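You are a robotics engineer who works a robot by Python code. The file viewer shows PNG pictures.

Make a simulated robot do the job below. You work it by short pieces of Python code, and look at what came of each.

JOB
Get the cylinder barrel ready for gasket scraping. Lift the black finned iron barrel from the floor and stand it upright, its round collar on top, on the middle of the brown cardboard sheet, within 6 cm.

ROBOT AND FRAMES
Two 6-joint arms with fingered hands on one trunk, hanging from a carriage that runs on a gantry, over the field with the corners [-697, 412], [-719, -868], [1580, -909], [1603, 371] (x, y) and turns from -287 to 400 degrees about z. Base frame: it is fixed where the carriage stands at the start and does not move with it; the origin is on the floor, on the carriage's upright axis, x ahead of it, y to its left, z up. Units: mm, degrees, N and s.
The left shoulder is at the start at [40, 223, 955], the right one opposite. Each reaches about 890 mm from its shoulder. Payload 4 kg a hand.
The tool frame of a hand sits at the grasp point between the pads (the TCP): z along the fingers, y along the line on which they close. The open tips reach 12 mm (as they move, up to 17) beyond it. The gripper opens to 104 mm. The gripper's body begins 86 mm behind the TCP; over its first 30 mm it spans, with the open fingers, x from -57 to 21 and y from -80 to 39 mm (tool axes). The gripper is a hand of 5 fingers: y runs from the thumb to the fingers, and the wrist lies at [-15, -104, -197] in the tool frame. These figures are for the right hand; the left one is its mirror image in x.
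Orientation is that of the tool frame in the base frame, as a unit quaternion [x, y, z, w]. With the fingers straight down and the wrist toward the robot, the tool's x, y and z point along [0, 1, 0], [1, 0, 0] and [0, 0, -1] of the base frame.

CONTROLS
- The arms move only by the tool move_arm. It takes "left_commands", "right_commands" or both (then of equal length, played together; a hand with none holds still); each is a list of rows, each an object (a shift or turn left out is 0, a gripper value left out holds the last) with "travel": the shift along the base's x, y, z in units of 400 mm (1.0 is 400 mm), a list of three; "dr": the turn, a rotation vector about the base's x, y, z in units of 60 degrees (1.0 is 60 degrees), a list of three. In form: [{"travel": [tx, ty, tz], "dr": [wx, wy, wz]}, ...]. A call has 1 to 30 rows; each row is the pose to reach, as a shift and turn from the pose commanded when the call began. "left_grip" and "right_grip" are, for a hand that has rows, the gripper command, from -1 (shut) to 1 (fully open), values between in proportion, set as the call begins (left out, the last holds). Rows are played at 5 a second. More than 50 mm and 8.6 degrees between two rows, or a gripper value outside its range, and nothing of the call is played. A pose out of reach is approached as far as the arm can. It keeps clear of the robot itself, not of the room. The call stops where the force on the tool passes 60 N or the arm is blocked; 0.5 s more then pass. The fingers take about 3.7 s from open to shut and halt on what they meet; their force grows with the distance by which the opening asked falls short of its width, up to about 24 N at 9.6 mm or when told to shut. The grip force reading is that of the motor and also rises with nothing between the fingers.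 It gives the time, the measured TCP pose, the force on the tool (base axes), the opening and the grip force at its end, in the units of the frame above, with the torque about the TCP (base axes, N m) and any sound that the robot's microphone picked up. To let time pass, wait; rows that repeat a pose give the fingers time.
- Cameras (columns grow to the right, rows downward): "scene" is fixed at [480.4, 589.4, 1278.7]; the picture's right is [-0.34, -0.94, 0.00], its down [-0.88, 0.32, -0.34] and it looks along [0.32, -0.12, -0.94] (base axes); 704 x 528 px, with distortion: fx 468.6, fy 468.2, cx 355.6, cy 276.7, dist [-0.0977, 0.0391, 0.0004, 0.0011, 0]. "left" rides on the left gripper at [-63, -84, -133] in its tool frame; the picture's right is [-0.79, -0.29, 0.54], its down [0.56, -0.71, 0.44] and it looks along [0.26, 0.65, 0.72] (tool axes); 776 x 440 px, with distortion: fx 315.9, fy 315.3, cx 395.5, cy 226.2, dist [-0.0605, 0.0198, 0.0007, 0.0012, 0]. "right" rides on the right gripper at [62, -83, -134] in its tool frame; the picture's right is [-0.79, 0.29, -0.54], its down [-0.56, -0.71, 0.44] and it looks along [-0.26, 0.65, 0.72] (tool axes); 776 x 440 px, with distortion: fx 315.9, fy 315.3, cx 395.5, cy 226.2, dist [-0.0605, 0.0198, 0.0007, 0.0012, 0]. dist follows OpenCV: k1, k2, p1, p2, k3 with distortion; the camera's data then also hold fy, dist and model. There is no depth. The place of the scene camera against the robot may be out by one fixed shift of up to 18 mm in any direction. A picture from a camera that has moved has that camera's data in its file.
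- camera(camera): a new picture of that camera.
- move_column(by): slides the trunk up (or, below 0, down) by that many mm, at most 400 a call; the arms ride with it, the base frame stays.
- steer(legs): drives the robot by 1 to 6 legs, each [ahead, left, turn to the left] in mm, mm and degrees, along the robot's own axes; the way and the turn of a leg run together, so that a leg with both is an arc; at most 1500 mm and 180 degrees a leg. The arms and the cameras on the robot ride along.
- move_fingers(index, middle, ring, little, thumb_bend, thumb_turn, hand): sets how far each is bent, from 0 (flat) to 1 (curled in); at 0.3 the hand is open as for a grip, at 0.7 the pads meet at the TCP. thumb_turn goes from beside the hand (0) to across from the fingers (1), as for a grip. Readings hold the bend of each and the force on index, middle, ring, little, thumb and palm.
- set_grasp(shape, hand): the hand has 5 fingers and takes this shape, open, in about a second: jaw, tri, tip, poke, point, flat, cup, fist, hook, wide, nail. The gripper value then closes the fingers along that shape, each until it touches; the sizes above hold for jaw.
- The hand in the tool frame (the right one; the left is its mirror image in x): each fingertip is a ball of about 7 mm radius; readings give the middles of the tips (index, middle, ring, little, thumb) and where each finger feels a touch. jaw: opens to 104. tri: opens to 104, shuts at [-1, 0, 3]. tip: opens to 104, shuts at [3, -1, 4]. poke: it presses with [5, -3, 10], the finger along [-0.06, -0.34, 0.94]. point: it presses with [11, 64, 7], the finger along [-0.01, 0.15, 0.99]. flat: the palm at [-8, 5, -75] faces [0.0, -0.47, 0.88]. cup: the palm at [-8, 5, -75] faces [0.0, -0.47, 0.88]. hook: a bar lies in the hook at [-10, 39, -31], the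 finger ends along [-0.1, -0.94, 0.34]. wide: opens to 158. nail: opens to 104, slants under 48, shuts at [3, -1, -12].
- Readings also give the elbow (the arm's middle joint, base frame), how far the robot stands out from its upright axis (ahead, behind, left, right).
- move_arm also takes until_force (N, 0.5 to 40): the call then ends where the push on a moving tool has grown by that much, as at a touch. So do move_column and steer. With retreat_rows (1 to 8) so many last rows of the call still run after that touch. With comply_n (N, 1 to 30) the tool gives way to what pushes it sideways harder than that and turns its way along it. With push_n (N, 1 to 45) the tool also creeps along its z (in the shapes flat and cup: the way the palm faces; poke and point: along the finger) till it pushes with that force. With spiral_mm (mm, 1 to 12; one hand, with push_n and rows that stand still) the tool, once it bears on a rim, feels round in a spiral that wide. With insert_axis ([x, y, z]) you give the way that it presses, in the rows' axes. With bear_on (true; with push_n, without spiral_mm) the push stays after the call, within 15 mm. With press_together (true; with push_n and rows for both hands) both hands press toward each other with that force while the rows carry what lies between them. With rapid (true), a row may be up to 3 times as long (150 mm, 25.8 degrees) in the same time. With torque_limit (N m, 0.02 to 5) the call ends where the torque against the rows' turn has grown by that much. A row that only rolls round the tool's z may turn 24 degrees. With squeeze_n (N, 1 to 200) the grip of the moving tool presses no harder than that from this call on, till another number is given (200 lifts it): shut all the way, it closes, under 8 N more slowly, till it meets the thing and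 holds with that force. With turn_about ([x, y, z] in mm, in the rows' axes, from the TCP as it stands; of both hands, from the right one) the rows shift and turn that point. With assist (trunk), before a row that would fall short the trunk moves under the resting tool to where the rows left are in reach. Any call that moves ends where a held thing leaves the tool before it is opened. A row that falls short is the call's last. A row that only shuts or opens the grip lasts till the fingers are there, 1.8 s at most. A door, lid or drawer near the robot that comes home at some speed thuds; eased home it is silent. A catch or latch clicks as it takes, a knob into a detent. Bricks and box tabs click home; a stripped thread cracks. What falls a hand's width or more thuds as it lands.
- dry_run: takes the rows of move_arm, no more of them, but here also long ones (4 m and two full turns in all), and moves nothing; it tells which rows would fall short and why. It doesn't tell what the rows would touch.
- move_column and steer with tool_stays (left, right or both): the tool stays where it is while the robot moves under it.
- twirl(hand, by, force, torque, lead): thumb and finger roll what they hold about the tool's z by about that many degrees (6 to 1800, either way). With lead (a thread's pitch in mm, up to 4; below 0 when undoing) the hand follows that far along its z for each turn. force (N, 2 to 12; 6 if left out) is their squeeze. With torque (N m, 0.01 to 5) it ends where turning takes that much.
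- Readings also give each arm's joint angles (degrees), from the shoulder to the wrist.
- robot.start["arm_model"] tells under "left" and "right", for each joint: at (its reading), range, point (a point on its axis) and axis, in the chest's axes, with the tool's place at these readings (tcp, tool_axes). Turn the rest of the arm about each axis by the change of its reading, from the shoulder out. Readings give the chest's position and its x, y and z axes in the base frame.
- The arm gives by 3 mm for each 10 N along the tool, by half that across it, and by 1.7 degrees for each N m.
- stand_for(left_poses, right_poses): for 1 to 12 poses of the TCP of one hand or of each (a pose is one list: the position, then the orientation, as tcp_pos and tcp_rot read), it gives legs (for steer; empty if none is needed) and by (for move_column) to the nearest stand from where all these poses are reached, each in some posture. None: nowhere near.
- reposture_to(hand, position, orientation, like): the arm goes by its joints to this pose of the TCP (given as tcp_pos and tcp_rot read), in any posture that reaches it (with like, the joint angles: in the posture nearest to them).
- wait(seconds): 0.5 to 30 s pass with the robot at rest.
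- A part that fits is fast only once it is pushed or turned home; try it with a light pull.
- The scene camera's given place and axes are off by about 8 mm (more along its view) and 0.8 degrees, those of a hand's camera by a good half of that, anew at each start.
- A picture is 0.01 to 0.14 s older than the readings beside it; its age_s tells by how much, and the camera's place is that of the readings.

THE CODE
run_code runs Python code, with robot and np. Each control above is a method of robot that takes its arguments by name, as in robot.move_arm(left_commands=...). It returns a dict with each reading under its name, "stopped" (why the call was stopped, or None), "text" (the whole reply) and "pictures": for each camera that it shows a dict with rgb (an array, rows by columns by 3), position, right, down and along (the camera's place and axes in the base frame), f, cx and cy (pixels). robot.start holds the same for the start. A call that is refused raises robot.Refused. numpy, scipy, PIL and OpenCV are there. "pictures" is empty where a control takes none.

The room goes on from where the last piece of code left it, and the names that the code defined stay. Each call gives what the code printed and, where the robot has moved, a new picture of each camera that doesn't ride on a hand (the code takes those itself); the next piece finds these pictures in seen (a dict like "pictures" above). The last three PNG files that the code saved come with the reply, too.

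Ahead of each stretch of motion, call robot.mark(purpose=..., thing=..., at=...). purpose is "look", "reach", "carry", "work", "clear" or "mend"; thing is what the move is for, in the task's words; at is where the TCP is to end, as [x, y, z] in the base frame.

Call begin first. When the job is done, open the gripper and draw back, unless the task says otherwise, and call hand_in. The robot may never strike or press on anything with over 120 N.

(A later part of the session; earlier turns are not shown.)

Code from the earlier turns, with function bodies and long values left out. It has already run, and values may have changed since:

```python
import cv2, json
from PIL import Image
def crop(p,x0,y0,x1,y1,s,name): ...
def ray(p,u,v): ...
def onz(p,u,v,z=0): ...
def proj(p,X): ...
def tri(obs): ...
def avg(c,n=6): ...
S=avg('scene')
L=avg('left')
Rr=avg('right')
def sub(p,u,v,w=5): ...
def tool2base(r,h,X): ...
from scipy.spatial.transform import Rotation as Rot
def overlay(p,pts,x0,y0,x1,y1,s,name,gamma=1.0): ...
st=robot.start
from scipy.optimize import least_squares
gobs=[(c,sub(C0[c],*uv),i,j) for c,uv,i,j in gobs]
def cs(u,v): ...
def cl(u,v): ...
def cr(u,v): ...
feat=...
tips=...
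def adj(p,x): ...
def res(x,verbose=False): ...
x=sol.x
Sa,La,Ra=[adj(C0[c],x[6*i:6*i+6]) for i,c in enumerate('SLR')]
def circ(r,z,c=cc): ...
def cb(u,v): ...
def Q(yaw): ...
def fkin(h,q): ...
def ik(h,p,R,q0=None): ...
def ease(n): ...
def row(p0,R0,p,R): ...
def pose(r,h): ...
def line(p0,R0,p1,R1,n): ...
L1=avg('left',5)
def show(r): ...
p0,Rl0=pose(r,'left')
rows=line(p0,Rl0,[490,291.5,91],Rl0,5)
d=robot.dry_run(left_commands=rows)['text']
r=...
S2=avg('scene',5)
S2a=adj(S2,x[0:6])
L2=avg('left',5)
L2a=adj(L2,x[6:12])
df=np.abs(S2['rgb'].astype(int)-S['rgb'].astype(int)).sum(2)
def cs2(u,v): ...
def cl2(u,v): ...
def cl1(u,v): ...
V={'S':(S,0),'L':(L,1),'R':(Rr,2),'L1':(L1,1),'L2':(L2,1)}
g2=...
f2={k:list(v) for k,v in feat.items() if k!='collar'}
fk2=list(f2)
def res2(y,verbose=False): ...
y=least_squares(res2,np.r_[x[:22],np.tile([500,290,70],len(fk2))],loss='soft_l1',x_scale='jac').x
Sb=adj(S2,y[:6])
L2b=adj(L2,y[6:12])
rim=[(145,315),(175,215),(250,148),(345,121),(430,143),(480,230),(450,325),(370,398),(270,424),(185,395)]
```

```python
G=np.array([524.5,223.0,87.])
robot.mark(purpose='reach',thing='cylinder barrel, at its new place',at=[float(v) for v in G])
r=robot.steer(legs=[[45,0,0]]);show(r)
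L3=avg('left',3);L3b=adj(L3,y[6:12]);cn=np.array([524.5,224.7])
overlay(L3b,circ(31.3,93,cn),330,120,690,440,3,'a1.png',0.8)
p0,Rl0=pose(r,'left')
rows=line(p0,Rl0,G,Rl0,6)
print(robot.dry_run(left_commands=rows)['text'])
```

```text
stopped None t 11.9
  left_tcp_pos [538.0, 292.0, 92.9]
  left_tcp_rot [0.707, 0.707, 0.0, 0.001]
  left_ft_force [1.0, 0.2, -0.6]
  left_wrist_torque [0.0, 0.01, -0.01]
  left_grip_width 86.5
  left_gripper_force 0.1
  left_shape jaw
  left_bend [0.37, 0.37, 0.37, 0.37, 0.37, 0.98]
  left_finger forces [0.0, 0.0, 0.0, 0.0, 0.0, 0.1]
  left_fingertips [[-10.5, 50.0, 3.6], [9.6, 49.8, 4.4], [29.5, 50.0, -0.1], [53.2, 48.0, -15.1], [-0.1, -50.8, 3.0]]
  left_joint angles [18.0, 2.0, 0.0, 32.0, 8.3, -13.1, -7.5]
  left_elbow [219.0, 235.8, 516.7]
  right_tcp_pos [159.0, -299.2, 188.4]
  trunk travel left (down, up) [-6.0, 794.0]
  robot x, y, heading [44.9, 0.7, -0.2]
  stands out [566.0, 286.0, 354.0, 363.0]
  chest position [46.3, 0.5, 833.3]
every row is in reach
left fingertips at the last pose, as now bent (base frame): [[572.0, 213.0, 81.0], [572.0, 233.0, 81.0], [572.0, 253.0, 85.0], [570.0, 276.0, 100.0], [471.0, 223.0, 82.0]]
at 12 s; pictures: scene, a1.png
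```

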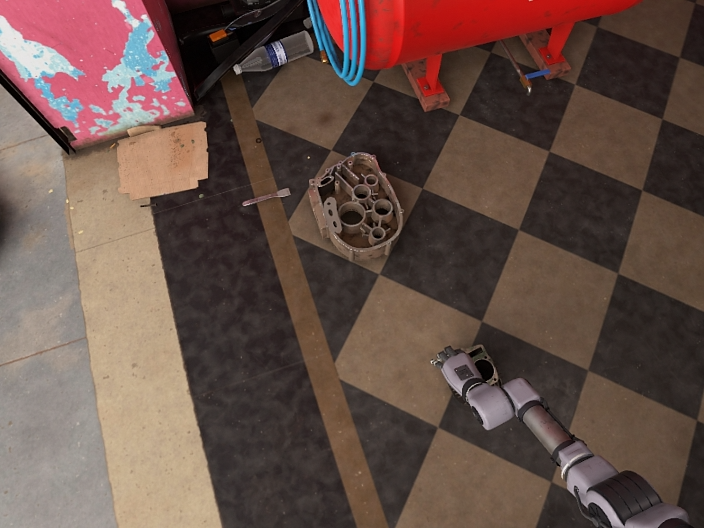

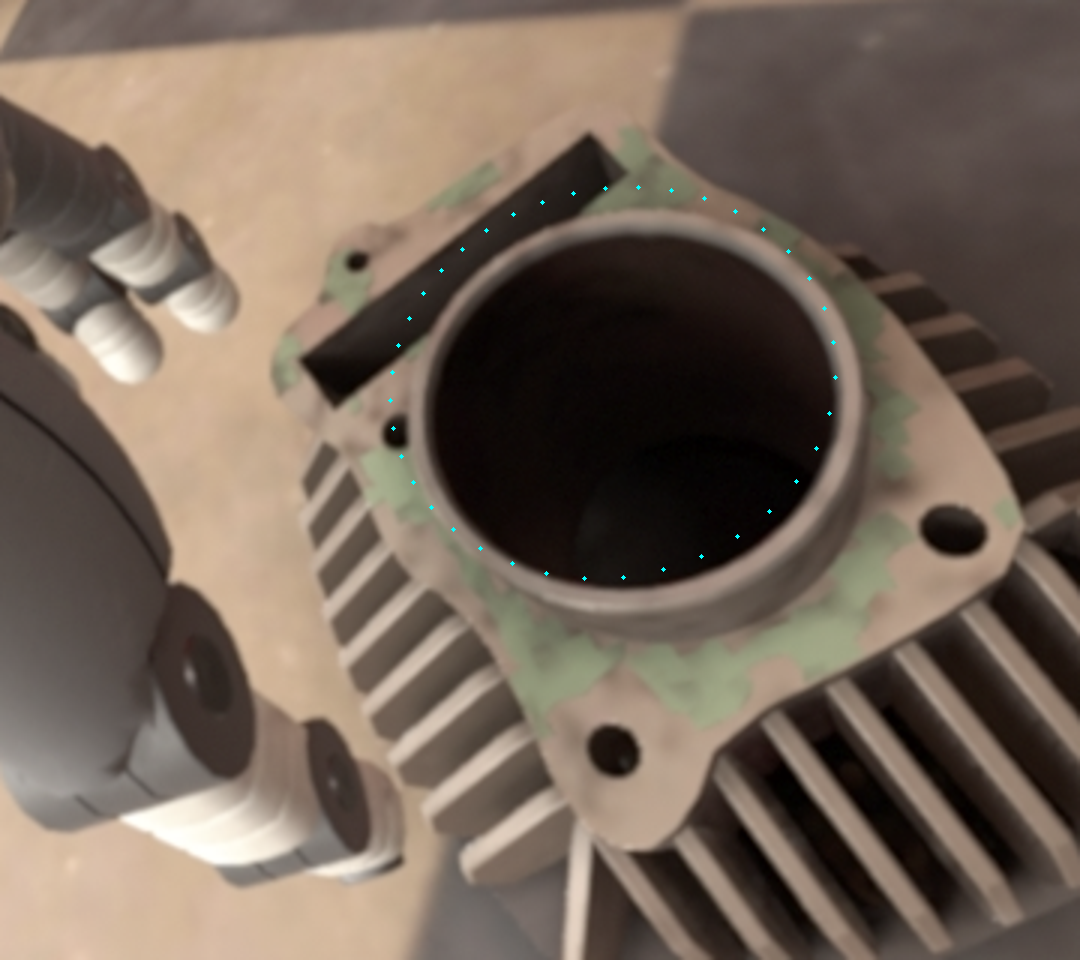

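```python
L3=avg('left',4);L3b=adj(L3,y[6:12]);print(L3['position'],L2['position'],L['position'])
camoff=np.array(L['position'])-np.array(st['left_tcp_pos']);tcp=np.array(L3['position'])-camoff;print('tcp',tcp)
def cl3(u,v): return (330+u/3-.5,120+v/3-.5)
rim=[(411,415),(440,315),(520,245),(650,209),(780,245),(862,400),(825,510),(740,582),(620,611),(480,556)]
for z in (91,92,93,94):
    pts=np.array([onz(L3b,*cl3(*uv),z)[:2] for uv in rim])
    s=least_squares(lambda c:np.linalg.norm(pts-c[:2],axis=1)-c[2],[520,230,31]);print(z,s.x,np.abs(s.fun).max())
    if z==93: c3=s.x
print('h2',onz(L3b,*cl3(953,530),72.5),'ear',onz(L3b,*cl3(356,261),72.5),'slotR',onz(L3b,*cl3(590,132),72.5),'tile',onz(L3b,*cl3(686,8),0),onz(L2b,*cl2(437,15),0))
overlay(L3b,circ(c3[2],93,c3[:2]),330,120,690,440,3,'a1.png',0.8)
```

```text
[452.2 229.5 222.8] [406.3 229.6 222. ] [172.1 307.4 359.3]
tcp [537.9 291.3  91.3]
91 [520.1 224.1  31.2] 0.4089914497287026
92 [519.7 224.1  31. ] 0.40599171406697465
93 [519.2 224.1  30.8] 0.40299198010448123
94 [518.7 224.2  30.6] 0.3999922423650091
h2 [486.5 198.4  72.5] ear [583.5 248.8  72.5] slotR [576.8 197.4  72.5] tile [650.9 139.7   0. ] [656.6 139.7   0. ]
at 12 s; pictures: a1.png
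```

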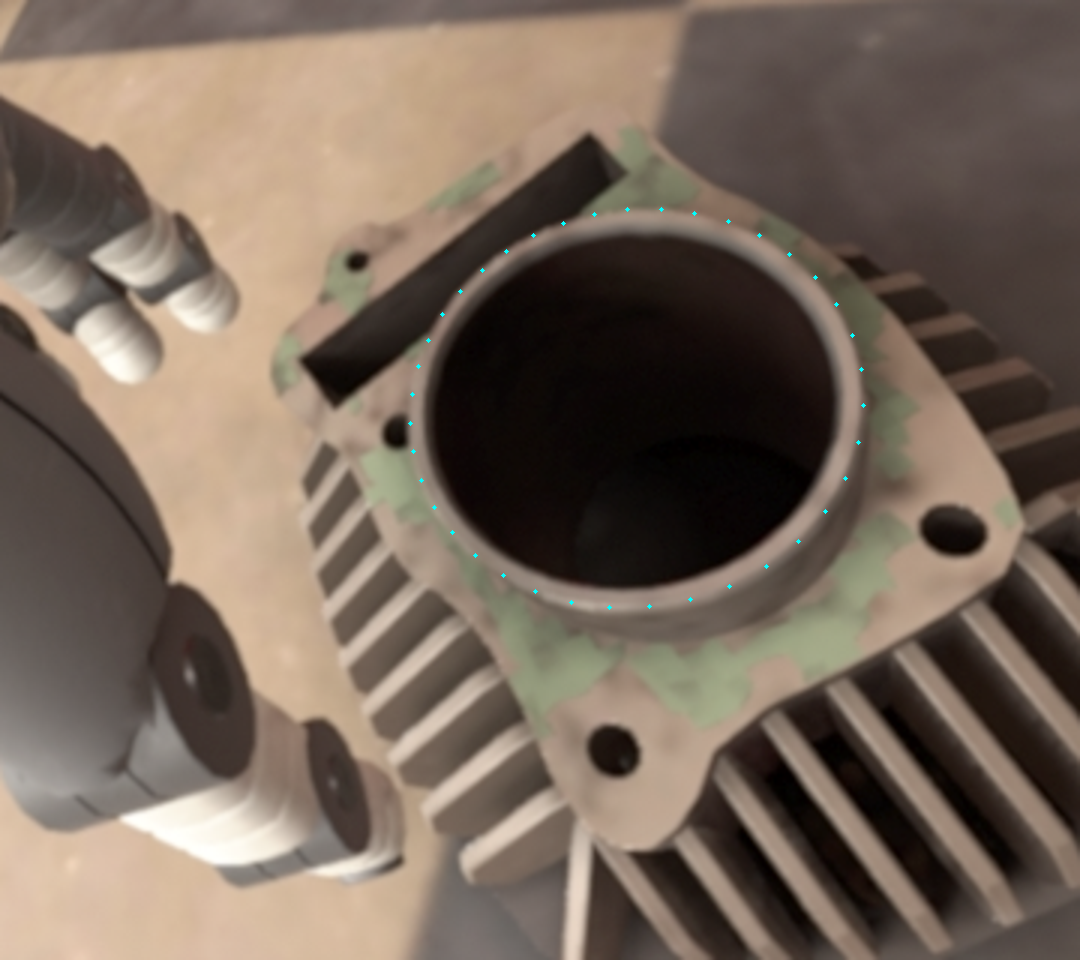

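```python
G=np.array([519.5,222.3,87.])
robot.mark(purpose='reach',thing='cylinder barrel',at=[float(v) for v in G])
p0=np.array([535.6,291.6,91.2])
rows=line(p0,Rl0,G,Rl0,6)
for k,rw in enumerate(rows): rw['travel'][0]=rows[-1]['travel'][0]*min(1,ease(4)[min(k,3)])
r=robot.move_arm(left_commands=rows);show(r)
L4=avg('left',3);L4b=adj(L4,y[6:12])
overlay(L4b,circ(31,92.5,[519.5,224.1]),280,140,580,440,3,'a1.png',0.8)
```

```text
stopped None t 13.6
  left_tcp_pos [519.0, 222.3, 88.0]
  left_tcp_rot [0.707, 0.707, 0.0, 0.001]
  left_ft_force [-0.2, 0.2, -0.3]
  left_wrist_torque [0.02, -0.02, -0.03]
  left_grip_width 86.5
  left_gripper_force 0.1
  left_shape jaw
  left_bend [0.37, 0.37, 0.37, 0.37, 0.37, 0.98]
  left_finger forces [0.1, 0.0, 0.1, 0.0, 0.0, 0.0]
  left_fingertips [[-10.5, 50.0, 3.6], [9.6, 49.8, 4.4], [29.5, 50.0, -0.1], [53.2, 48.0, -15.1], [-0.1, -50.8, 3.0]]
  left_joint angles [13.5, -4.1, 0.0, 32.8, -22.3, -10.0, 20.4]
  left_elbow [194.0, 197.4, 507.6]
  right_tcp_pos [154.0, -300.5, 187.7]
  left joints allow a turn about the tool's z of [0.0, 0.0]
  trunk travel left (down, up) [-6.0, 794.0]
  robot x, y, heading [44.8, 0.7, -0.2]
  stands out [548.0, 288.0, 284.0, 363.0]
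  chest position [44.1, 0.5, 832.2]
at 14 s; pictures: scene, a1.png
```

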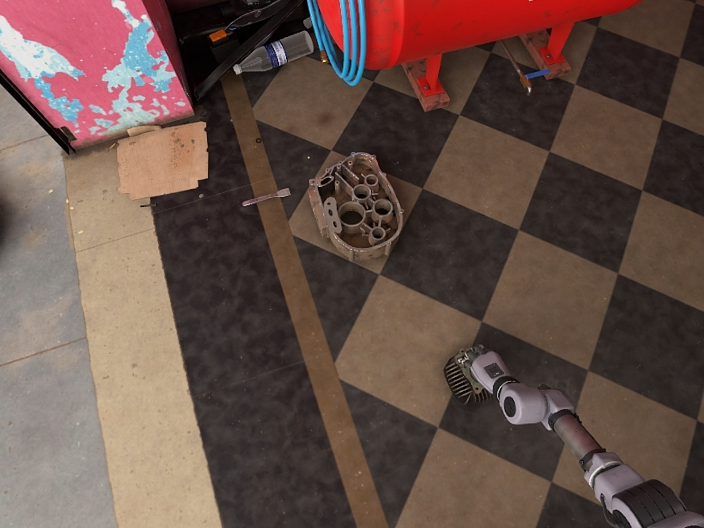

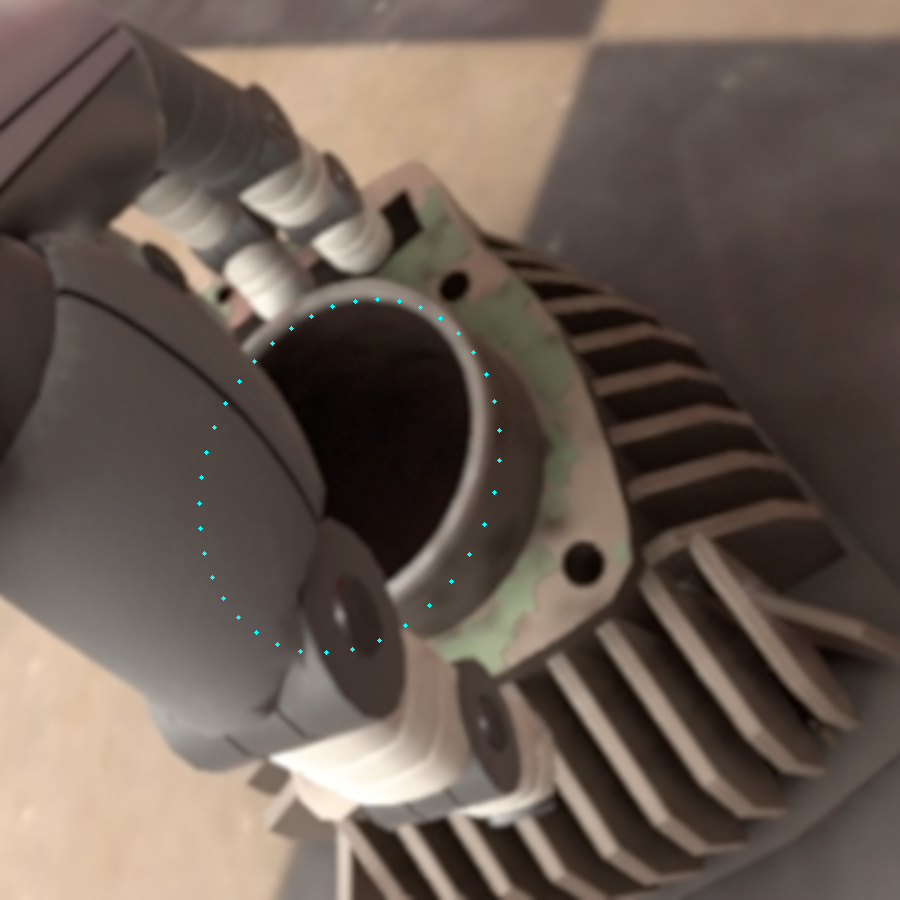

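```python
robot.mark(purpose='reach',thing='cylinder barrel, grip on its collar',at=[522.5,222.5,87])
rw={'travel':[3/400,0.3/400,-0.3/400]}
r=robot.move_arm(left_commands=[rw]*8,left_grip=-1);print(r['text'])
L5=avg('left',3);L5b=adj(L5,y[6:12])
overlay(L5b,circ(31,92.5,[523,224.1]),280,140,580,440,3,'a1.png',0.8)
```

```text
time: 16.3
left_tcp_pos: [522.7, 222.6, 86.7]
left_tcp_rot: [0.708, 0.707, -0.001, -0.002]
left_ft_force: [-1.2, 0.5, 0.2]
left_mean force: [-0.24, 0.06, 0.3]
left_wrist_torque: [0.0, 0.09, 0.01]
left_grip_width: 49.8
left_gripper_force: 23.9
left_shape: jaw
left_bend: [0.49, 0.47, 0.53, 0.53, 0.54, 1.0]
left_finger forces: [12.4, 7.4, 3.5, 0.0, 23.7, 0.0]
left_fingertips: [[-8.1, 34.0, 4.0], [9.7, 37.1, 4.4], [27.1, 30.4, 0.0], [49.3, 29.5, -12.0], [-0.1, -33.8, 3.3]]
left_touch: [[-6.9, 29.5, 4.5], [10.2, 32.2, 3.7], [26.3, 26.0, -0.5], -, [0.3, -29.1, 3.7]]
left_joint angles: [14.6, -4.0, 0.0, 31.0, -23.3, -9.4, 21.4]
left_elbow: [198.0, 200.9, 509.1]
right_tcp_pos: [153.5, -300.7, 187.6]
right_tcp_rot: [0.708, 0.706, 0.0, 0.0]
right_ft_force: [1.2, 1.0, -0.1]
right_mean force: [0.09, -0.14, 0.06]
right_wrist_torque: [0.0, 0.0, -0.01]
right_grip_width: 103.6
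right_gripper_force: 0.0
right_shape: jaw
right_bend: [0.3, 0.3, 0.3, 0.3, 0.3, 0.98]
right_finger forces: [0.0, 0.0, 0.0, 0.0, 0.0, 0.0]
right_fingertips: [[10.6, 58.4, 2.7], [-9.7, 58.9, 4.0], [-31.0, 58.8, 0.3], [-55.5, 55.2, -17.9], [0.1, -59.0, 1.7]]
right_joint angles: [-53.2, 5.5, 0.0, 103.0, -0.9, -12.9, 6.5]
right_elbow: [-172.7, -254.0, 601.2]
left joints allow a turn about the tool's z of: [0.0, 0.0]
trunk travel left (down, up): [-6.0, 794.0]
robot x, y, heading: [44.8, 0.7, -0.2]
stands out: [545.0, 288.0, 284.0, 363.0]
chest position: [44.4, -0.2, 833.4]
chest axes: [[1.0, 0.0, -0.0003], [0.0, 1.0, -0.0001], [0.0003, 0.0001, 1.0]]
at 16 s; pictures: scene, a1.png
```

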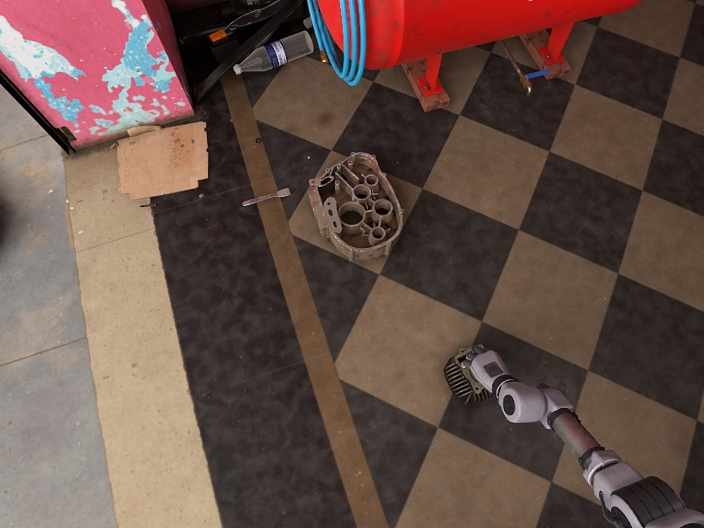

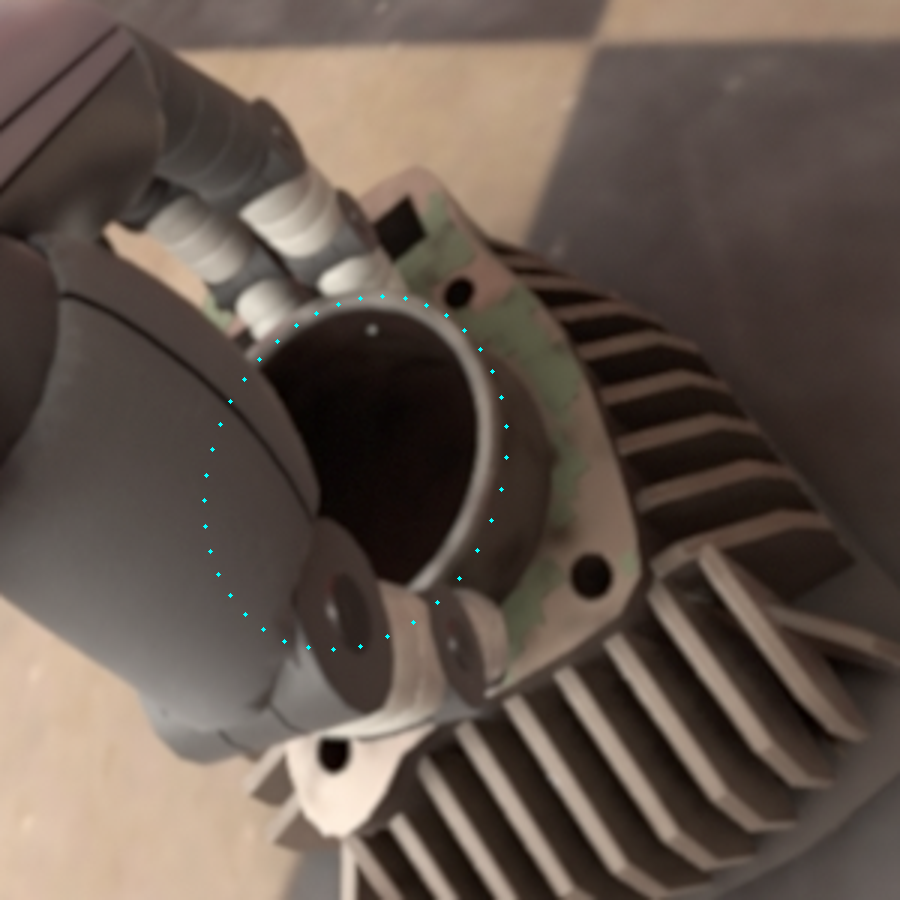

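```python
robot.mark(purpose='carry',thing='cylinder barrel',at=[1507,894,90])
p0,Rl0=pose(r,'left')
rows=line(p0,Rl0,p0+[0,0,45],Rl0,7)
r=robot.move_arm(left_commands=rows);show(r)
L6=avg('left',3);L6b=adj(L6,y[6:12])
overlay(L6b,[],280,140,580,440,3,'a1.png',0.8)
```

```text
stopped stopped in row 6 (left hand): the held thing left the tool; the commanded pose is now the measured one t 17.9
  left_tcp_pos [523.3, 221.2, 126.8]
  left_tcp_rot [0.707, 0.708, 0.001, 0.001]
  left_ft_force [0.1, -0.5, 0.1]
  left_wrist_torque [0.01, 0.01, 0.01]
  left_grip_width 18.4
  left_gripper_force 0.1
  left_shape jaw
  left_bend [0.63, 0.6, 0.6, 0.59, 0.65, 1.0]
  left_finger forces [0.1, 0.0, 0.1, 0.1, 0.0, 0.1]
  left_fingertips [[-6.8, 15.9, 3.8], [9.6, 19.3, 3.3], [27.5, 20.6, -0.1], [48.1, 21.3, -12.5], [0.2, -13.0, 3.1]]
  left_joint angles [7.2, -5.0, 0.0, 53.4, -10.8, -23.8, 7.4]
  left_elbow [160.6, 192.9, 497.4]
  right_tcp_pos [156.8, -299.8, 188.2]
  left joints allow a turn about the tool's z of [0.0, 0.0]
  trunk travel left (down, up) [-6.0, 794.0]
  robot x, y, heading [44.8, 0.7, -0.2]
  stands out [537.0, 287.0, 284.0, 363.0]
  chest position [46.2, 0.2, 833.6]
at 18 s; pictures: scene, a1.png
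```

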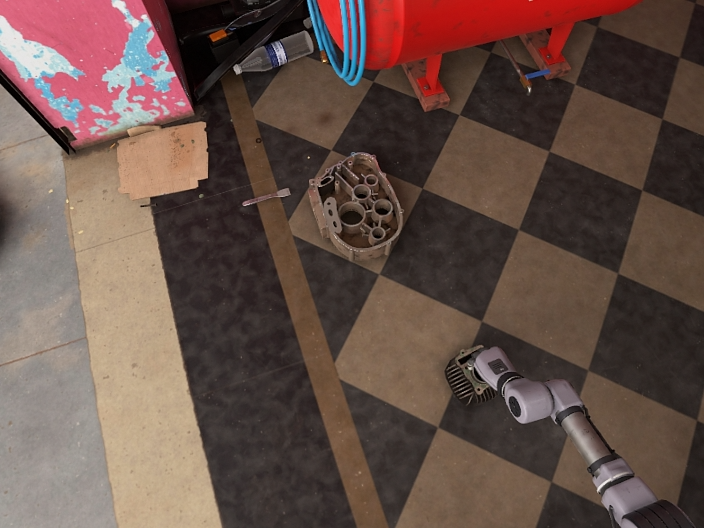

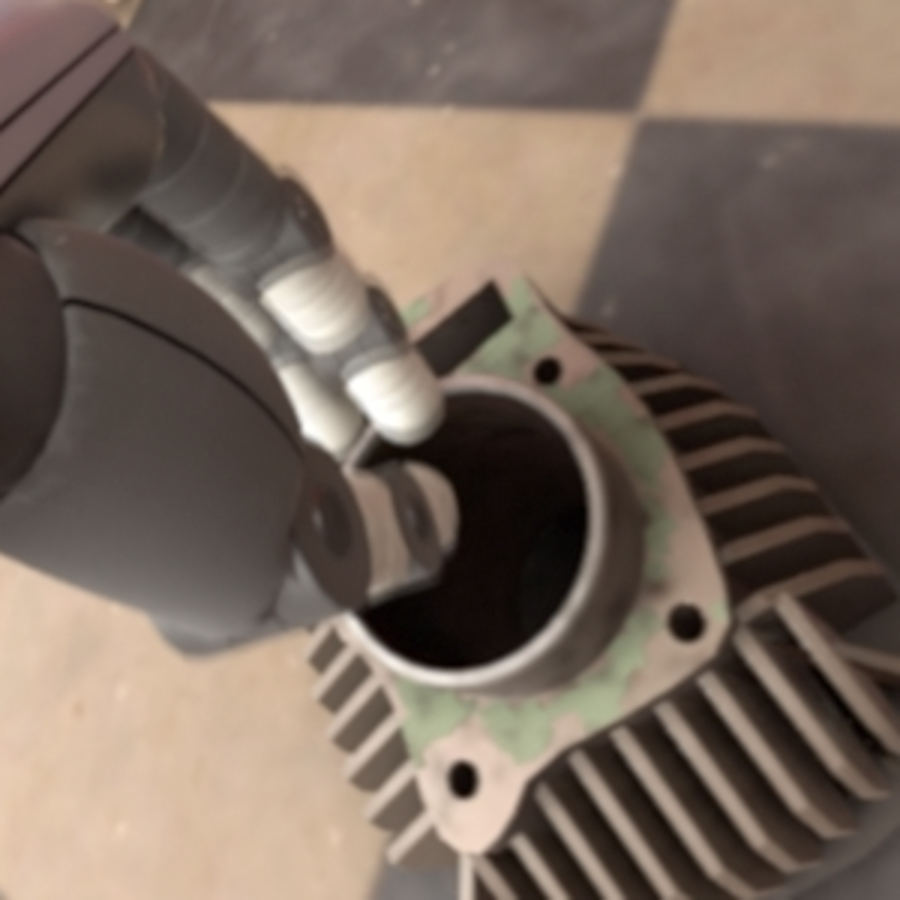

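```python
print(r['text'])
L6=avg('left',5);L6b=adj(L6,y[6:12]);print(L6['position'],L5['position'],L4['position'])
def c4(u,v): return (280+u/3-.5,140+v/3-.5)
for nm,p,pts in [('L4',L4b,[(582,563),(454,286),(405,190)]),('L5',L5b,[(591,576),(459,292),(410,196),(334,754)]),('L6',L6b,[(685,622),(547,371),(493,281),(462,779)])]:
    print(nm,[onz(p,*c4(*uv),72.5)[:2] for uv in pts])
print('L3',[onz(L3b,*cl3(*uv),72.5)[:2] for uv in [(953,530),(590,132),(613,750)]])
overlay(L6b,[],330,200,630,440,4,'a1.png',0.6)
print('+x wall base',onz(Ra,*cr(320,440),2),onz(Ra,*cr(330,598),2),onz(Ra,*cr(212,245),72))
overlay(adj(L2,y[6:12]),[],400,220,680,400,4,'a2.png',0.45)
R6=avg('right',4);overlay(R6,[],0,0,776,440,1,'a3.png',0.7)
```

```text
time: 17.9
left_tcp_pos: [523.3, 221.2, 126.8]
left_tcp_rot: [0.707, 0.708, 0.001, 0.001]
left_ft_force: [0.1, -0.5, 0.1]
left_wrist_torque: [0.01, 0.01, 0.01]
left_grip_width: 18.4
left_gripper_force: 0.1
left_shape: jaw
left_bend: [0.63, 0.6, 0.6, 0.59, 0.65, 1.0]
left_finger forces: [0.1, 0.0, 0.1, 0.1, 0.0, 0.1]
left_fingertips: [[-6.8, 15.9, 3.8], [9.6, 19.3, 3.3], [27.5, 20.6, -0.1], [48.1, 21.3, -12.5], [0.2, -13.0, 3.1]]
left_joint angles: [7.2, -5.0, 0.0, 53.4, -10.8, -23.8, 7.4]
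left_elbow: [160.6, 192.9, 497.4]
right_tcp_pos: [156.8, -299.8, 188.2]
right_tcp_rot: [0.708, 0.706, 0.0, 0.0]
right_ft_force: [-0.2, 0.4, 0.7]
right_wrist_torque: [0.01, 0.03, -0.03]
right_grip_width: 103.6
right_gripper_force: 0.1
right_shape: jaw
right_bend: [0.3, 0.3, 0.3, 0.3, 0.3, 0.98]
right_finger forces: [0.1, 0.0, 0.0, 0.1, 0.0, 0.0]
right_fingertips: [[10.6, 58.4, 2.7], [-9.7, 58.9, 4.0], [-31.0, 58.8, 0.3], [-55.5, 55.2, -17.9], [0.1, -59.0, 1.7]]
right_joint angles: [-53.2, 5.5, 0.0, 103.0, -0.9, -12.8, 6.5]
right_elbow: [-172.7, -254.0, 601.2]
left joints allow a turn about the tool's z of: [0.0, 0.0]
trunk travel left (down, up): [-6.0, 794.0]
robot x, y, heading: [44.8, 0.7, -0.2]
stands out: [537.0, 287.0, 284.0, 363.0]
chest position: [46.2, 0.2, 833.6]
chest axes: [[1.0, 0.0, 0.0004], [0.0, 1.0, 0.0001], [-0.0004, -0.0001, 1.0]]
stopped in row 6 (left hand): the held thing left the tool; the commanded pose is now the measured one
[439.9 160.2 258.3] [438.4 160.5 220.2] [434.7 159.1 219.4]
L4 [array([490.9, 197.5]), array([552. , 196.2]), array([581.6, 196.5])]
L5 [array([491.9, 198.4]), array([553.6, 197. ]), array([582.9, 197.1]), array([486.1, 253.4])]
L6 [array([490.3, 195.1]), array([551.4, 195.7]), array([580.7, 196.9]), array([483.4, 249.4])]
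L3 [array([486.5, 198.4]), array([576.8, 197.4]), array([481.4, 252.4])]
+x wall base [550.9 260.2   2. ] [531.1 239.9   2. ] [552.3 258.2  72. ]
at 18 s; pictures: a1.png, a2.png, a3.png
```

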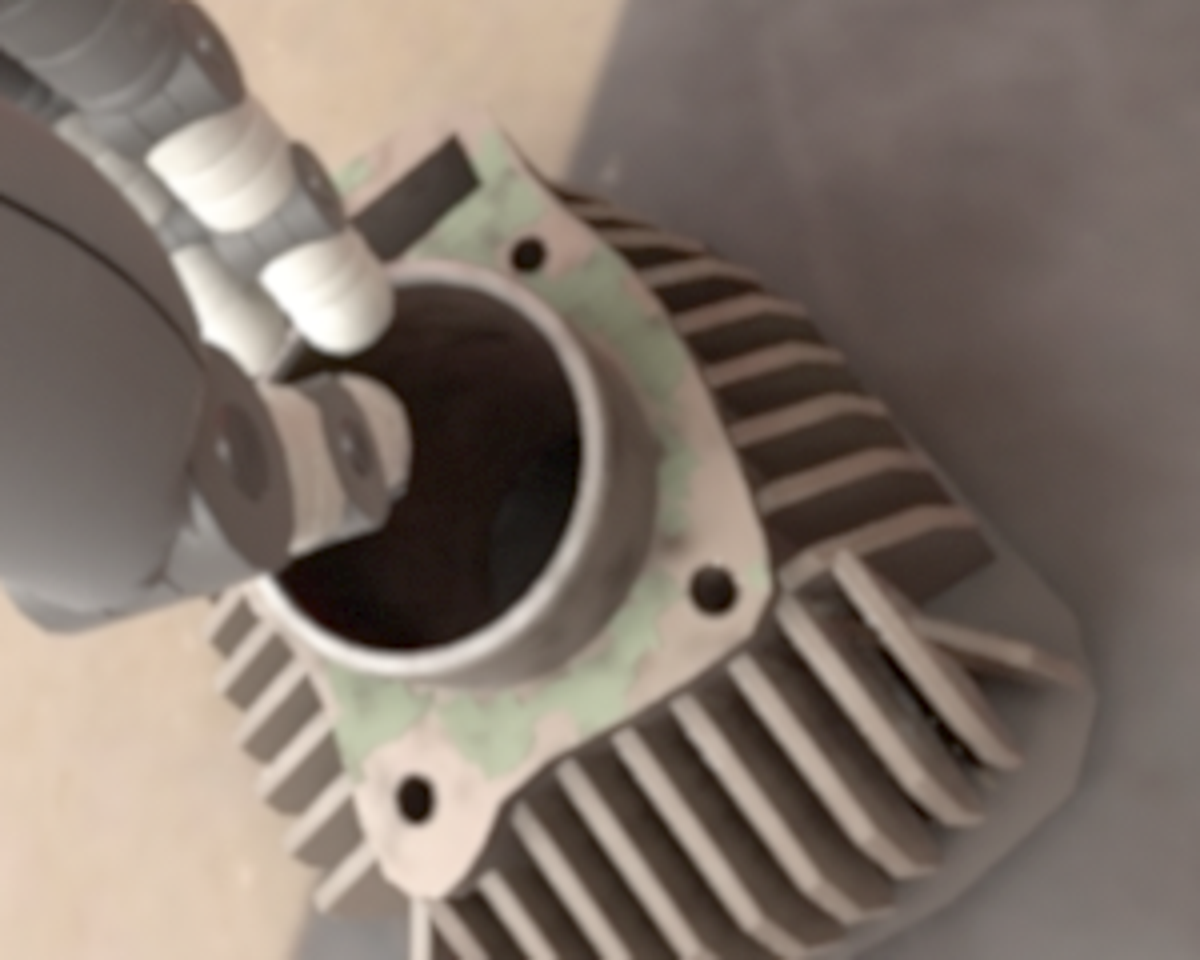

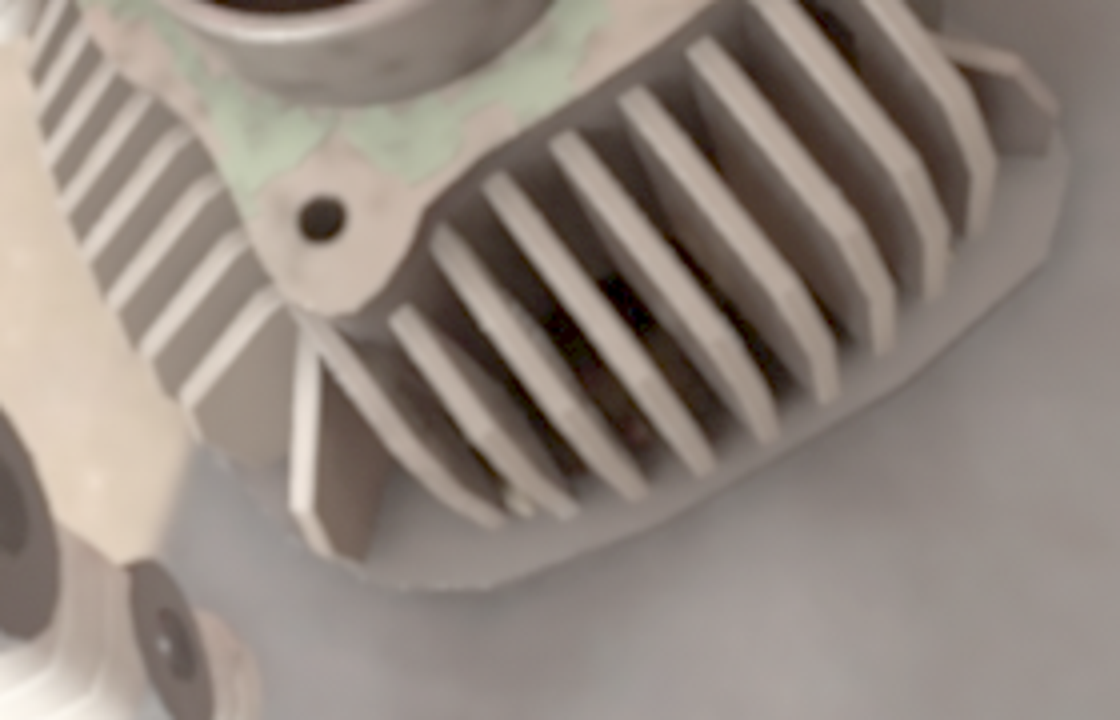

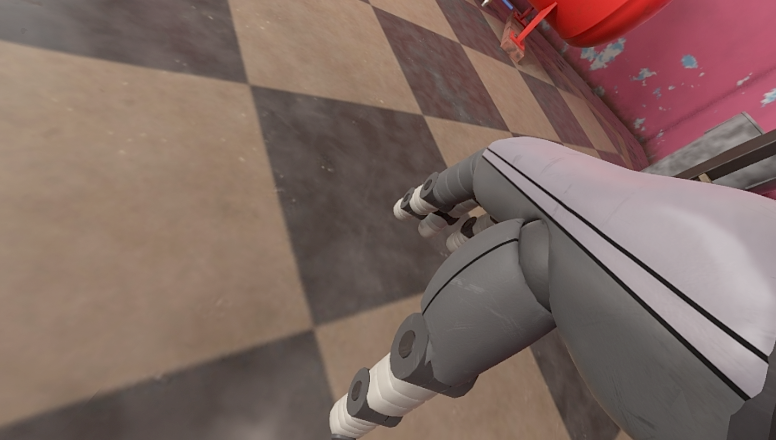

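```python
G=np.array([521.5,226.0,84.5])
robot.mark(purpose='mend',thing='cylinder barrel, regrip on its collar after the slip',at=[float(v) for v in G])
p0,Rl0=pose(r,'left')
r=robot.move_arm(left_commands=line(p0,Rl0,[G[0],G[1],112],Q(0),10),left_grip=0.55);show(r)
if r['left_grip_width']>74 and not r['stopped']:
    r=robot.move_arm(left_commands=line(np.array([G[0],G[1],112]),Q(0),G,Q(0),5));show(r)
    L7=avg('left',3);L7b=adj(L7,y[6:12])
    overlay(L7b,[],280,140,580,440,3,'a1.png',0.8)
```

```text
stopped None t 22.6
  left_tcp_pos [519.3, 226.7, 111.3]
  left_tcp_rot [0.707, 0.708, 0.0, 0.0]
  left_ft_force [1.2, 0.4, 0.4]
  left_wrist_torque [0.0, 0.01, 0.03]
  left_grip_width 81.1
  left_gripper_force 0.1
  left_shape jaw
  left_bend [0.39, 0.39, 0.39, 0.4, 0.39, 0.99]
  left_finger forces [0.0, 0.0, 0.0, 0.1, 0.1, 0.0]
  left_fingertips [[-10.0, 46.7, 4.0], [10.0, 47.2, 3.8], [29.6, 48.3, 1.0], [52.8, 46.2, -13.3], [-0.4, -47.9, 2.6]]
  left_joint angles [8.6, -4.3, 0.0, 48.0, -11.3, -19.9, 8.5]
  left_elbow [165.8, 196.2, 497.0]
  right_tcp_pos [155.7, -300.2, 187.4]
  left joints allow a turn about the tool's z of [0.0, 0.0]
  trunk travel left (down, up) [-6.0, 794.0]
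  robot x, y, heading [44.8, 0.7, -0.2]
  stands out [547.0, 288.0, 289.0, 363.0]
  chest position [44.4, 0.3, 833.2]
stopped None t 24.0
  left_tcp_pos [519.1, 227.0, 84.1]
  left_tcp_rot [0.707, 0.708, 0.0, 0.0]
  left_ft_force [0.3, -0.5, -0.3]
  left_wrist_torque [-0.05, 0.03, 0.03]
  left_grip_width 81.1
  left_gripper_force 0.0
  left_shape jaw
  left_bend [0.39, 0.39, 0.39, 0.39, 0.39, 0.99]
  left_finger forces [0.1, 0.1, 0.0, 0.1, 0.0, 0.0]
  left_fingertips [[-10.0, 46.7, 4.0], [10.0, 47.2, 3.8], [29.6, 48.3, 1.0], [52.8, 46.2, -13.3], [-0.4, -47.9, 2.6]]
  left_joint angles [14.9, -3.5, 0.0, 29.1, -25.3, -7.7, 23.8]
  left_elbow [200.3, 199.8, 507.9]
  right_tcp_pos [156.0, -300.2, 187.4]
  left joints allow a turn about the tool's z of [0.0, 0.0]
  trunk travel left (down, up) [-6.0, 794.0]
  robot x, y, heading [44.8, 0.7, -0.2]
  stands out [548.0, 287.0, 289.0, 363.0]
  chest position [44.6, 0.3, 833.2]
at 24 s; pictures: scene, a1.png
```

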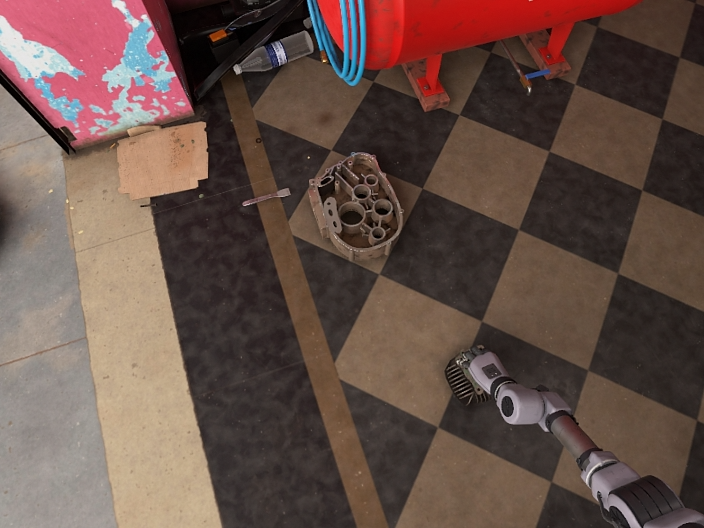

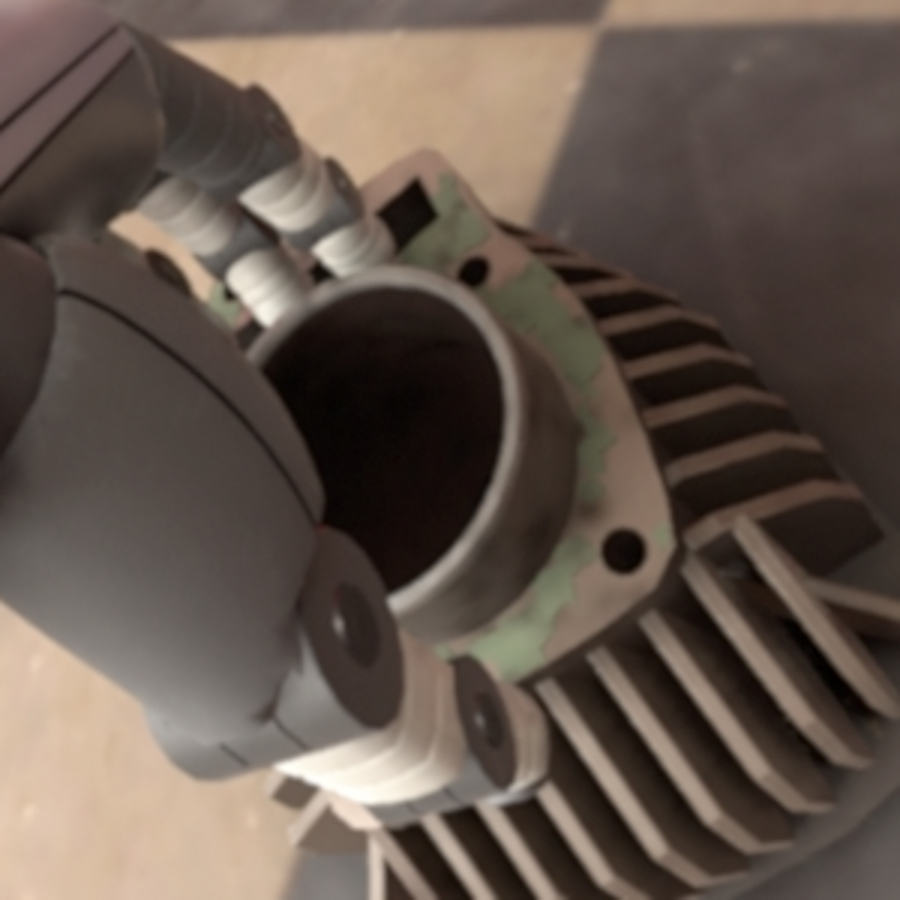

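```python
rw={'travel':[2.0/400,-0.7/400,0]}
d=robot.dry_run(left_commands=[rw])['text'];print(d)
r=robot.move_arm(left_commands=[rw]*8,left_grip=-1);show(r)
L8=avg('left',4);L8b=adj(L8,y[6:12]);overlay(L8b,[],280,140,580,440,3,'a1.png',0.8)
if r['left_gripper_force']>22:
    p0,Rl0=pose(r,'left')
    robot.mark(purpose='carry',thing='cylinder barrel',at=[1507,894,90])
    r=robot.move_arm(left_commands=line(p0,Rl0,p0+[0,0,12],Rl0,8));show(r)
    L9=avg('left',4);L9b=adj(L9,y[6:12]);overlay(L9b,[],280,140,580,440,3,'a2.png',0.8)
```

```text
every row is in reach
left fingertips at the last pose, as now bent (base frame): [[569.0, 216.0, 80.0], [569.0, 236.0, 80.0], [570.0, 256.0, 83.0], [568.0, 279.0, 98.0], [474.0, 226.0, 81.0]]
stopped None t 26.0
  left_tcp_pos [520.2, 225.0, 83.9]
  left_tcp_rot [0.706, 0.708, 0.0, 0.001]
  left_ft_force [-3.0, -1.0, 2.9]
  left_mean force [-0.7, -0.17, 0.8]
  left_wrist_torque [-0.04, -0.07, 0.06]
  left_grip_width 53.0
  left_gripper_force 24.0
  left_shape jaw
  left_bend [0.49, 0.48, 0.51, 0.51, 0.51, 1.0]
  left_finger forces [14.4, 5.5, 0.0, 0.0, 22.3, 0.0]
  left_fingertips [[-9.1, 34.9, 4.2], [9.9, 35.9, 2.9], [28.7, 31.7, 1.2], [48.8, 31.3, -11.5], [-0.5, -34.8, 2.8]]
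  left_touch [[-7.8, 31.9, 5.6], [10.1, 31.4, 3.2], None, None, [0.5, -30.0, 2.7]]
  left_joint angles [15.2, -3.5, 0.0, 28.2, -27.2, -7.1, 25.8]
  left_elbow [205.5, 201.6, 508.1]
  right_tcp_pos [154.7, -301.1, 187.8]
  left joints allow a turn about the tool's z of [0.0, 0.0]
  trunk travel left (down, up) [-6.0, 794.0]
  robot x, y, heading [44.7, 0.7, -0.2]
  stands out [543.0, 288.0, 288.0, 363.0]
  chest position [44.2, -0.6, 833.1]
stopped None t 27.9
  left_tcp_pos [518.4, 223.9, 90.5]
  left_tcp_rot [0.708, 0.706, -0.002, -0.001]
  left_ft_force [-0.9, -1.5, -18.9]
  left_wrist_torque [-0.05, 0.02, 0.03]
  left_grip_width 49.5
  left_gripper_force 24.3
  left_shape jaw
  left_bend [0.48, 0.47, 0.53, 0.53, 0.55, 1.0]
  left_finger forces [13.2, 6.5, 0.4, 0.1, 20.1, 0.0]
  left_fingertips [[-9.1, 34.9, 4.2], [9.9, 37.5, 4.0], [27.7, 28.4, 0.6], [49.4, 28.9, -12.2], [1.5, -33.7, 3.0]]
  left_touch [[-7.1, 30.5, 4.3], [10.0, 32.5, 3.9], [23.1, 25.0, 1.0], None, [1.9, -29.5, 3.6]]
  left_joint angles [12.7, -3.9, 0.0, 36.3, -16.3, -12.6, 14.3]
  left_elbow [190.9, 199.8, 502.6]
  right_tcp_pos [152.1, -302.0, 187.7]
  left joints allow a turn about the tool's z of [0.0, 0.0]
  trunk travel left (down, up) [-6.0, 794.0]
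  robot x, y, heading [44.8, 0.7, -0.2]
  stands out [541.0, 290.0, 287.0, 364.0]
  chest position [43.1, -0.4, 833.2]
at 28 s; pictures: scene, a1.png, a2.png
```

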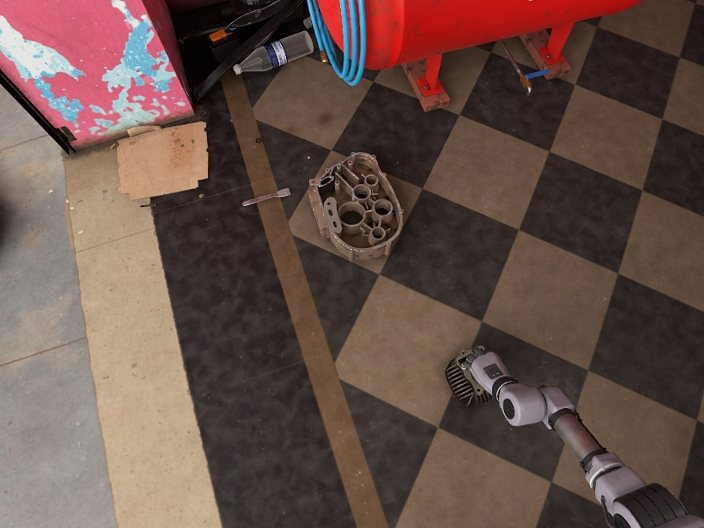

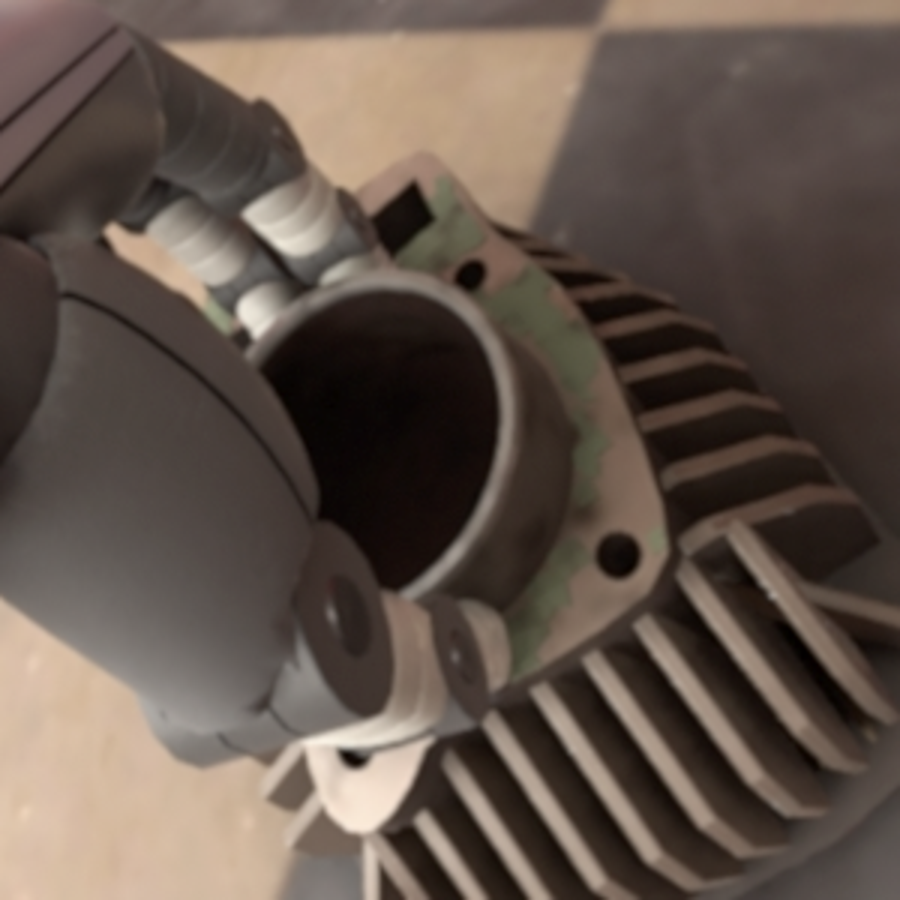

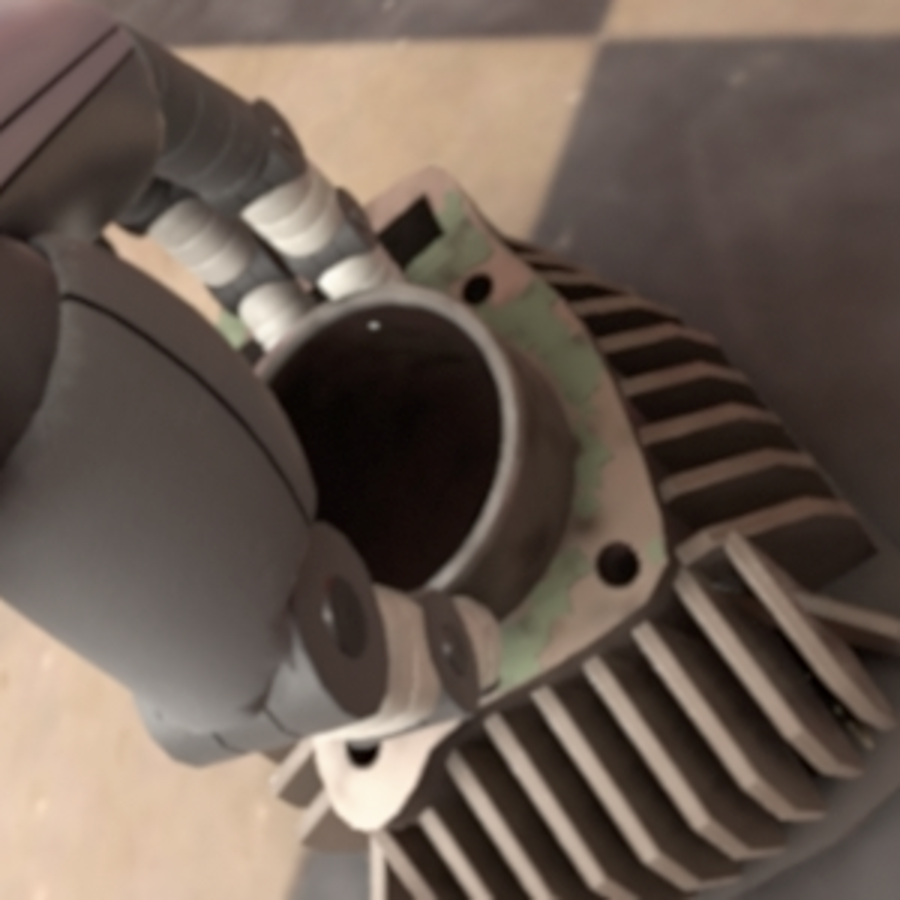

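```python
def gray(p): return cv2.cvtColor(p['rgb'],cv2.COLOR_RGB2GRAY)
def track(pa,pb,uvs,w=15):
    A=cv2.resize(gray(pa),None,fx=3,fy=3,interpolation=cv2.INTER_CUBIC);B=cv2.resize(gray(pb),None,fx=3,fy=3,interpolation=cv2.INTER_CUBIC)
    out=[]
    for u,v in uvs:
        U,V_=int(round((u+.5)*3)),int(round((v+.5)*3));h=27;s=45
        T=A[V_-h:V_+h,U-h:U+h];W=B[V_-h-s:V_+h+s,U-h-s:U+h+s]
        m=cv2.matchTemplate(W,T,cv2.TM_CCOEFF_NORMED);_,mx,_,loc=cv2.minMaxLoc(m)
        out.append((u+(loc[0]-s)/3,v+(loc[1]-s)/3,mx))
    return np.array(out)
F8=[(c4(618,555),72.5),(c4(470,274),72.5),(c4(415,183),72.5),(c4(365,828),72.5),(c4(665,550),72.5),(c4(735,522),60),(c4(838,485),25),(c4(862,762),8),(c4(600,340),72.5)]
X8=np.array([onz(L8b,*uv,z) for uv,z in F8])
def bpose(pb):
    t=track(L8,pb,[uv for uv,z in F8]);c=np.array([521,224,82.])
    def f(v): return ((proj(pb,Rot.from_rotvec(np.radians(v[3:])).apply(X8-c)+c+v[:3])-t[:,:2])*(t[:,2:]>.7)).ravel()
    s=least_squares(f,np.zeros(6),loss='soft_l1',f_scale=.5)
    print('px shifts',(t[:,:2]-np.array([uv for uv,z in F8])).round(1).tolist(),t[:,2].round(2).tolist())
    print('barrel moved',s.x,'res',np.abs(s.fun).max())
    return s.x
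bpose(L9b);print(L8['position'],L9['position'])
L10=avg('left',4);L10b=adj(L10,y[6:12]);bpose(L10b);print(L10['position'])
```

```text
px shifts [[-0.3, 3.0], [2.0, 4.7], [3.0, 4.7], [2.3, -1.0], [-0.7, 3.3], [-1.0, 4.0], [0.0, 4.3], [-1.7, 1.7], [0.7, 4.7]] [0.99, 0.99, 1.0, 1.0, 1.0, 1.0, 0.98, 0.98, 0.99]
barrel moved [-0.8  1.7  2.1 -0.5  0.7 -0.8] res 0.5920539251329728
[435.4 162.5 216. ] [434.1 162.6 224.3]
px shifts [[-0.3, 3.0], [2.0, 4.7], [3.0, 4.7], [2.3, -1.0], [-0.7, 3.3], [-1.0, 4.0], [-0.3, 4.3], [-1.7, 1.7], [0.7, 4.7]] [0.99, 0.99, 1.0, 1.0, 1.0, 1.0, 0.98, 0.98, 0.99]
barrel moved [-0.8  1.7  2.1 -0.4  0.7 -0.8] res 0.5395508216408302
[434.1 162.6 224.3]
at 28 s; pictures: none, as the robot has not moved
```

```python
r=robot.wait(seconds=1.5);show(r)
L10=avg('left',4);L10b=adj(L10,y[6:12]);bpose(L10b);print(L10['position'])
```

```text
stopped None t 29.4
  left_tcp_pos [517.7, 225.0, 97.5]
  left_tcp_rot [0.707, 0.707, 0.0, 0.001]
  left_ft_force [-0.9, -2.3, -15.1]
  left_mean force [-0.73, -2.3, -15.7]
  left_wrist_torque [-0.01, -0.08, -0.03]
  left_grip_width 48.8
  left_gripper_force 24.2
  left_shape jaw
  left_bend [0.49, 0.47, 0.54, 0.53, 0.56, 1.0]
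  left_finger forces [13.0, 6.4, 1.6, 0.0, 20.7, 0.0]
  left_fingertips [[-8.6, 33.6, 3.5], [9.9, 37.5, 4.0], [27.8, 28.0, 0.1], [49.4, 28.9, -12.2], [0.6, -32.5, 3.3]]
  left_touch [[-7.2, 31.5, 4.5], [9.9, 32.0, 3.7], [25.6, 24.9, 2.8], None, [0.6, -29.0, 2.9]]
  left_joint angles [11.2, -4.1, 0.0, 40.6, -14.2, -15.2, 11.9]
  left_elbow [179.0, 200.2, 503.8]
  right_tcp_pos [152.6, -302.3, 187.6]
  trunk travel left (down, up) [-6.0, 794.0]
  robot x, y, heading [44.8, 0.7, -0.2]
  stands out [541.0, 289.0, 286.0, 365.0]
  chest position [43.4, -0.6, 833.2]
px shifts [[3.0, 6.7], [5.3, 11.3], [6.0, 11.3], [8.3, 0.0], [2.0, 7.0], [0.3, 7.7], [-1.3, 8.0], [-3.0, 1.3], [3.0, 10.3]] [0.97, 0.99, 1.0, 0.99, 0.99, 0.99, 0.96, 0.99, 0.99]
barrel moved [-0.   1.9 -0.6  0.2  0.1 -0.3] res 0.6352051870499622
[434.4 161.4 229. ]
at 29 s; pictures: scene
```

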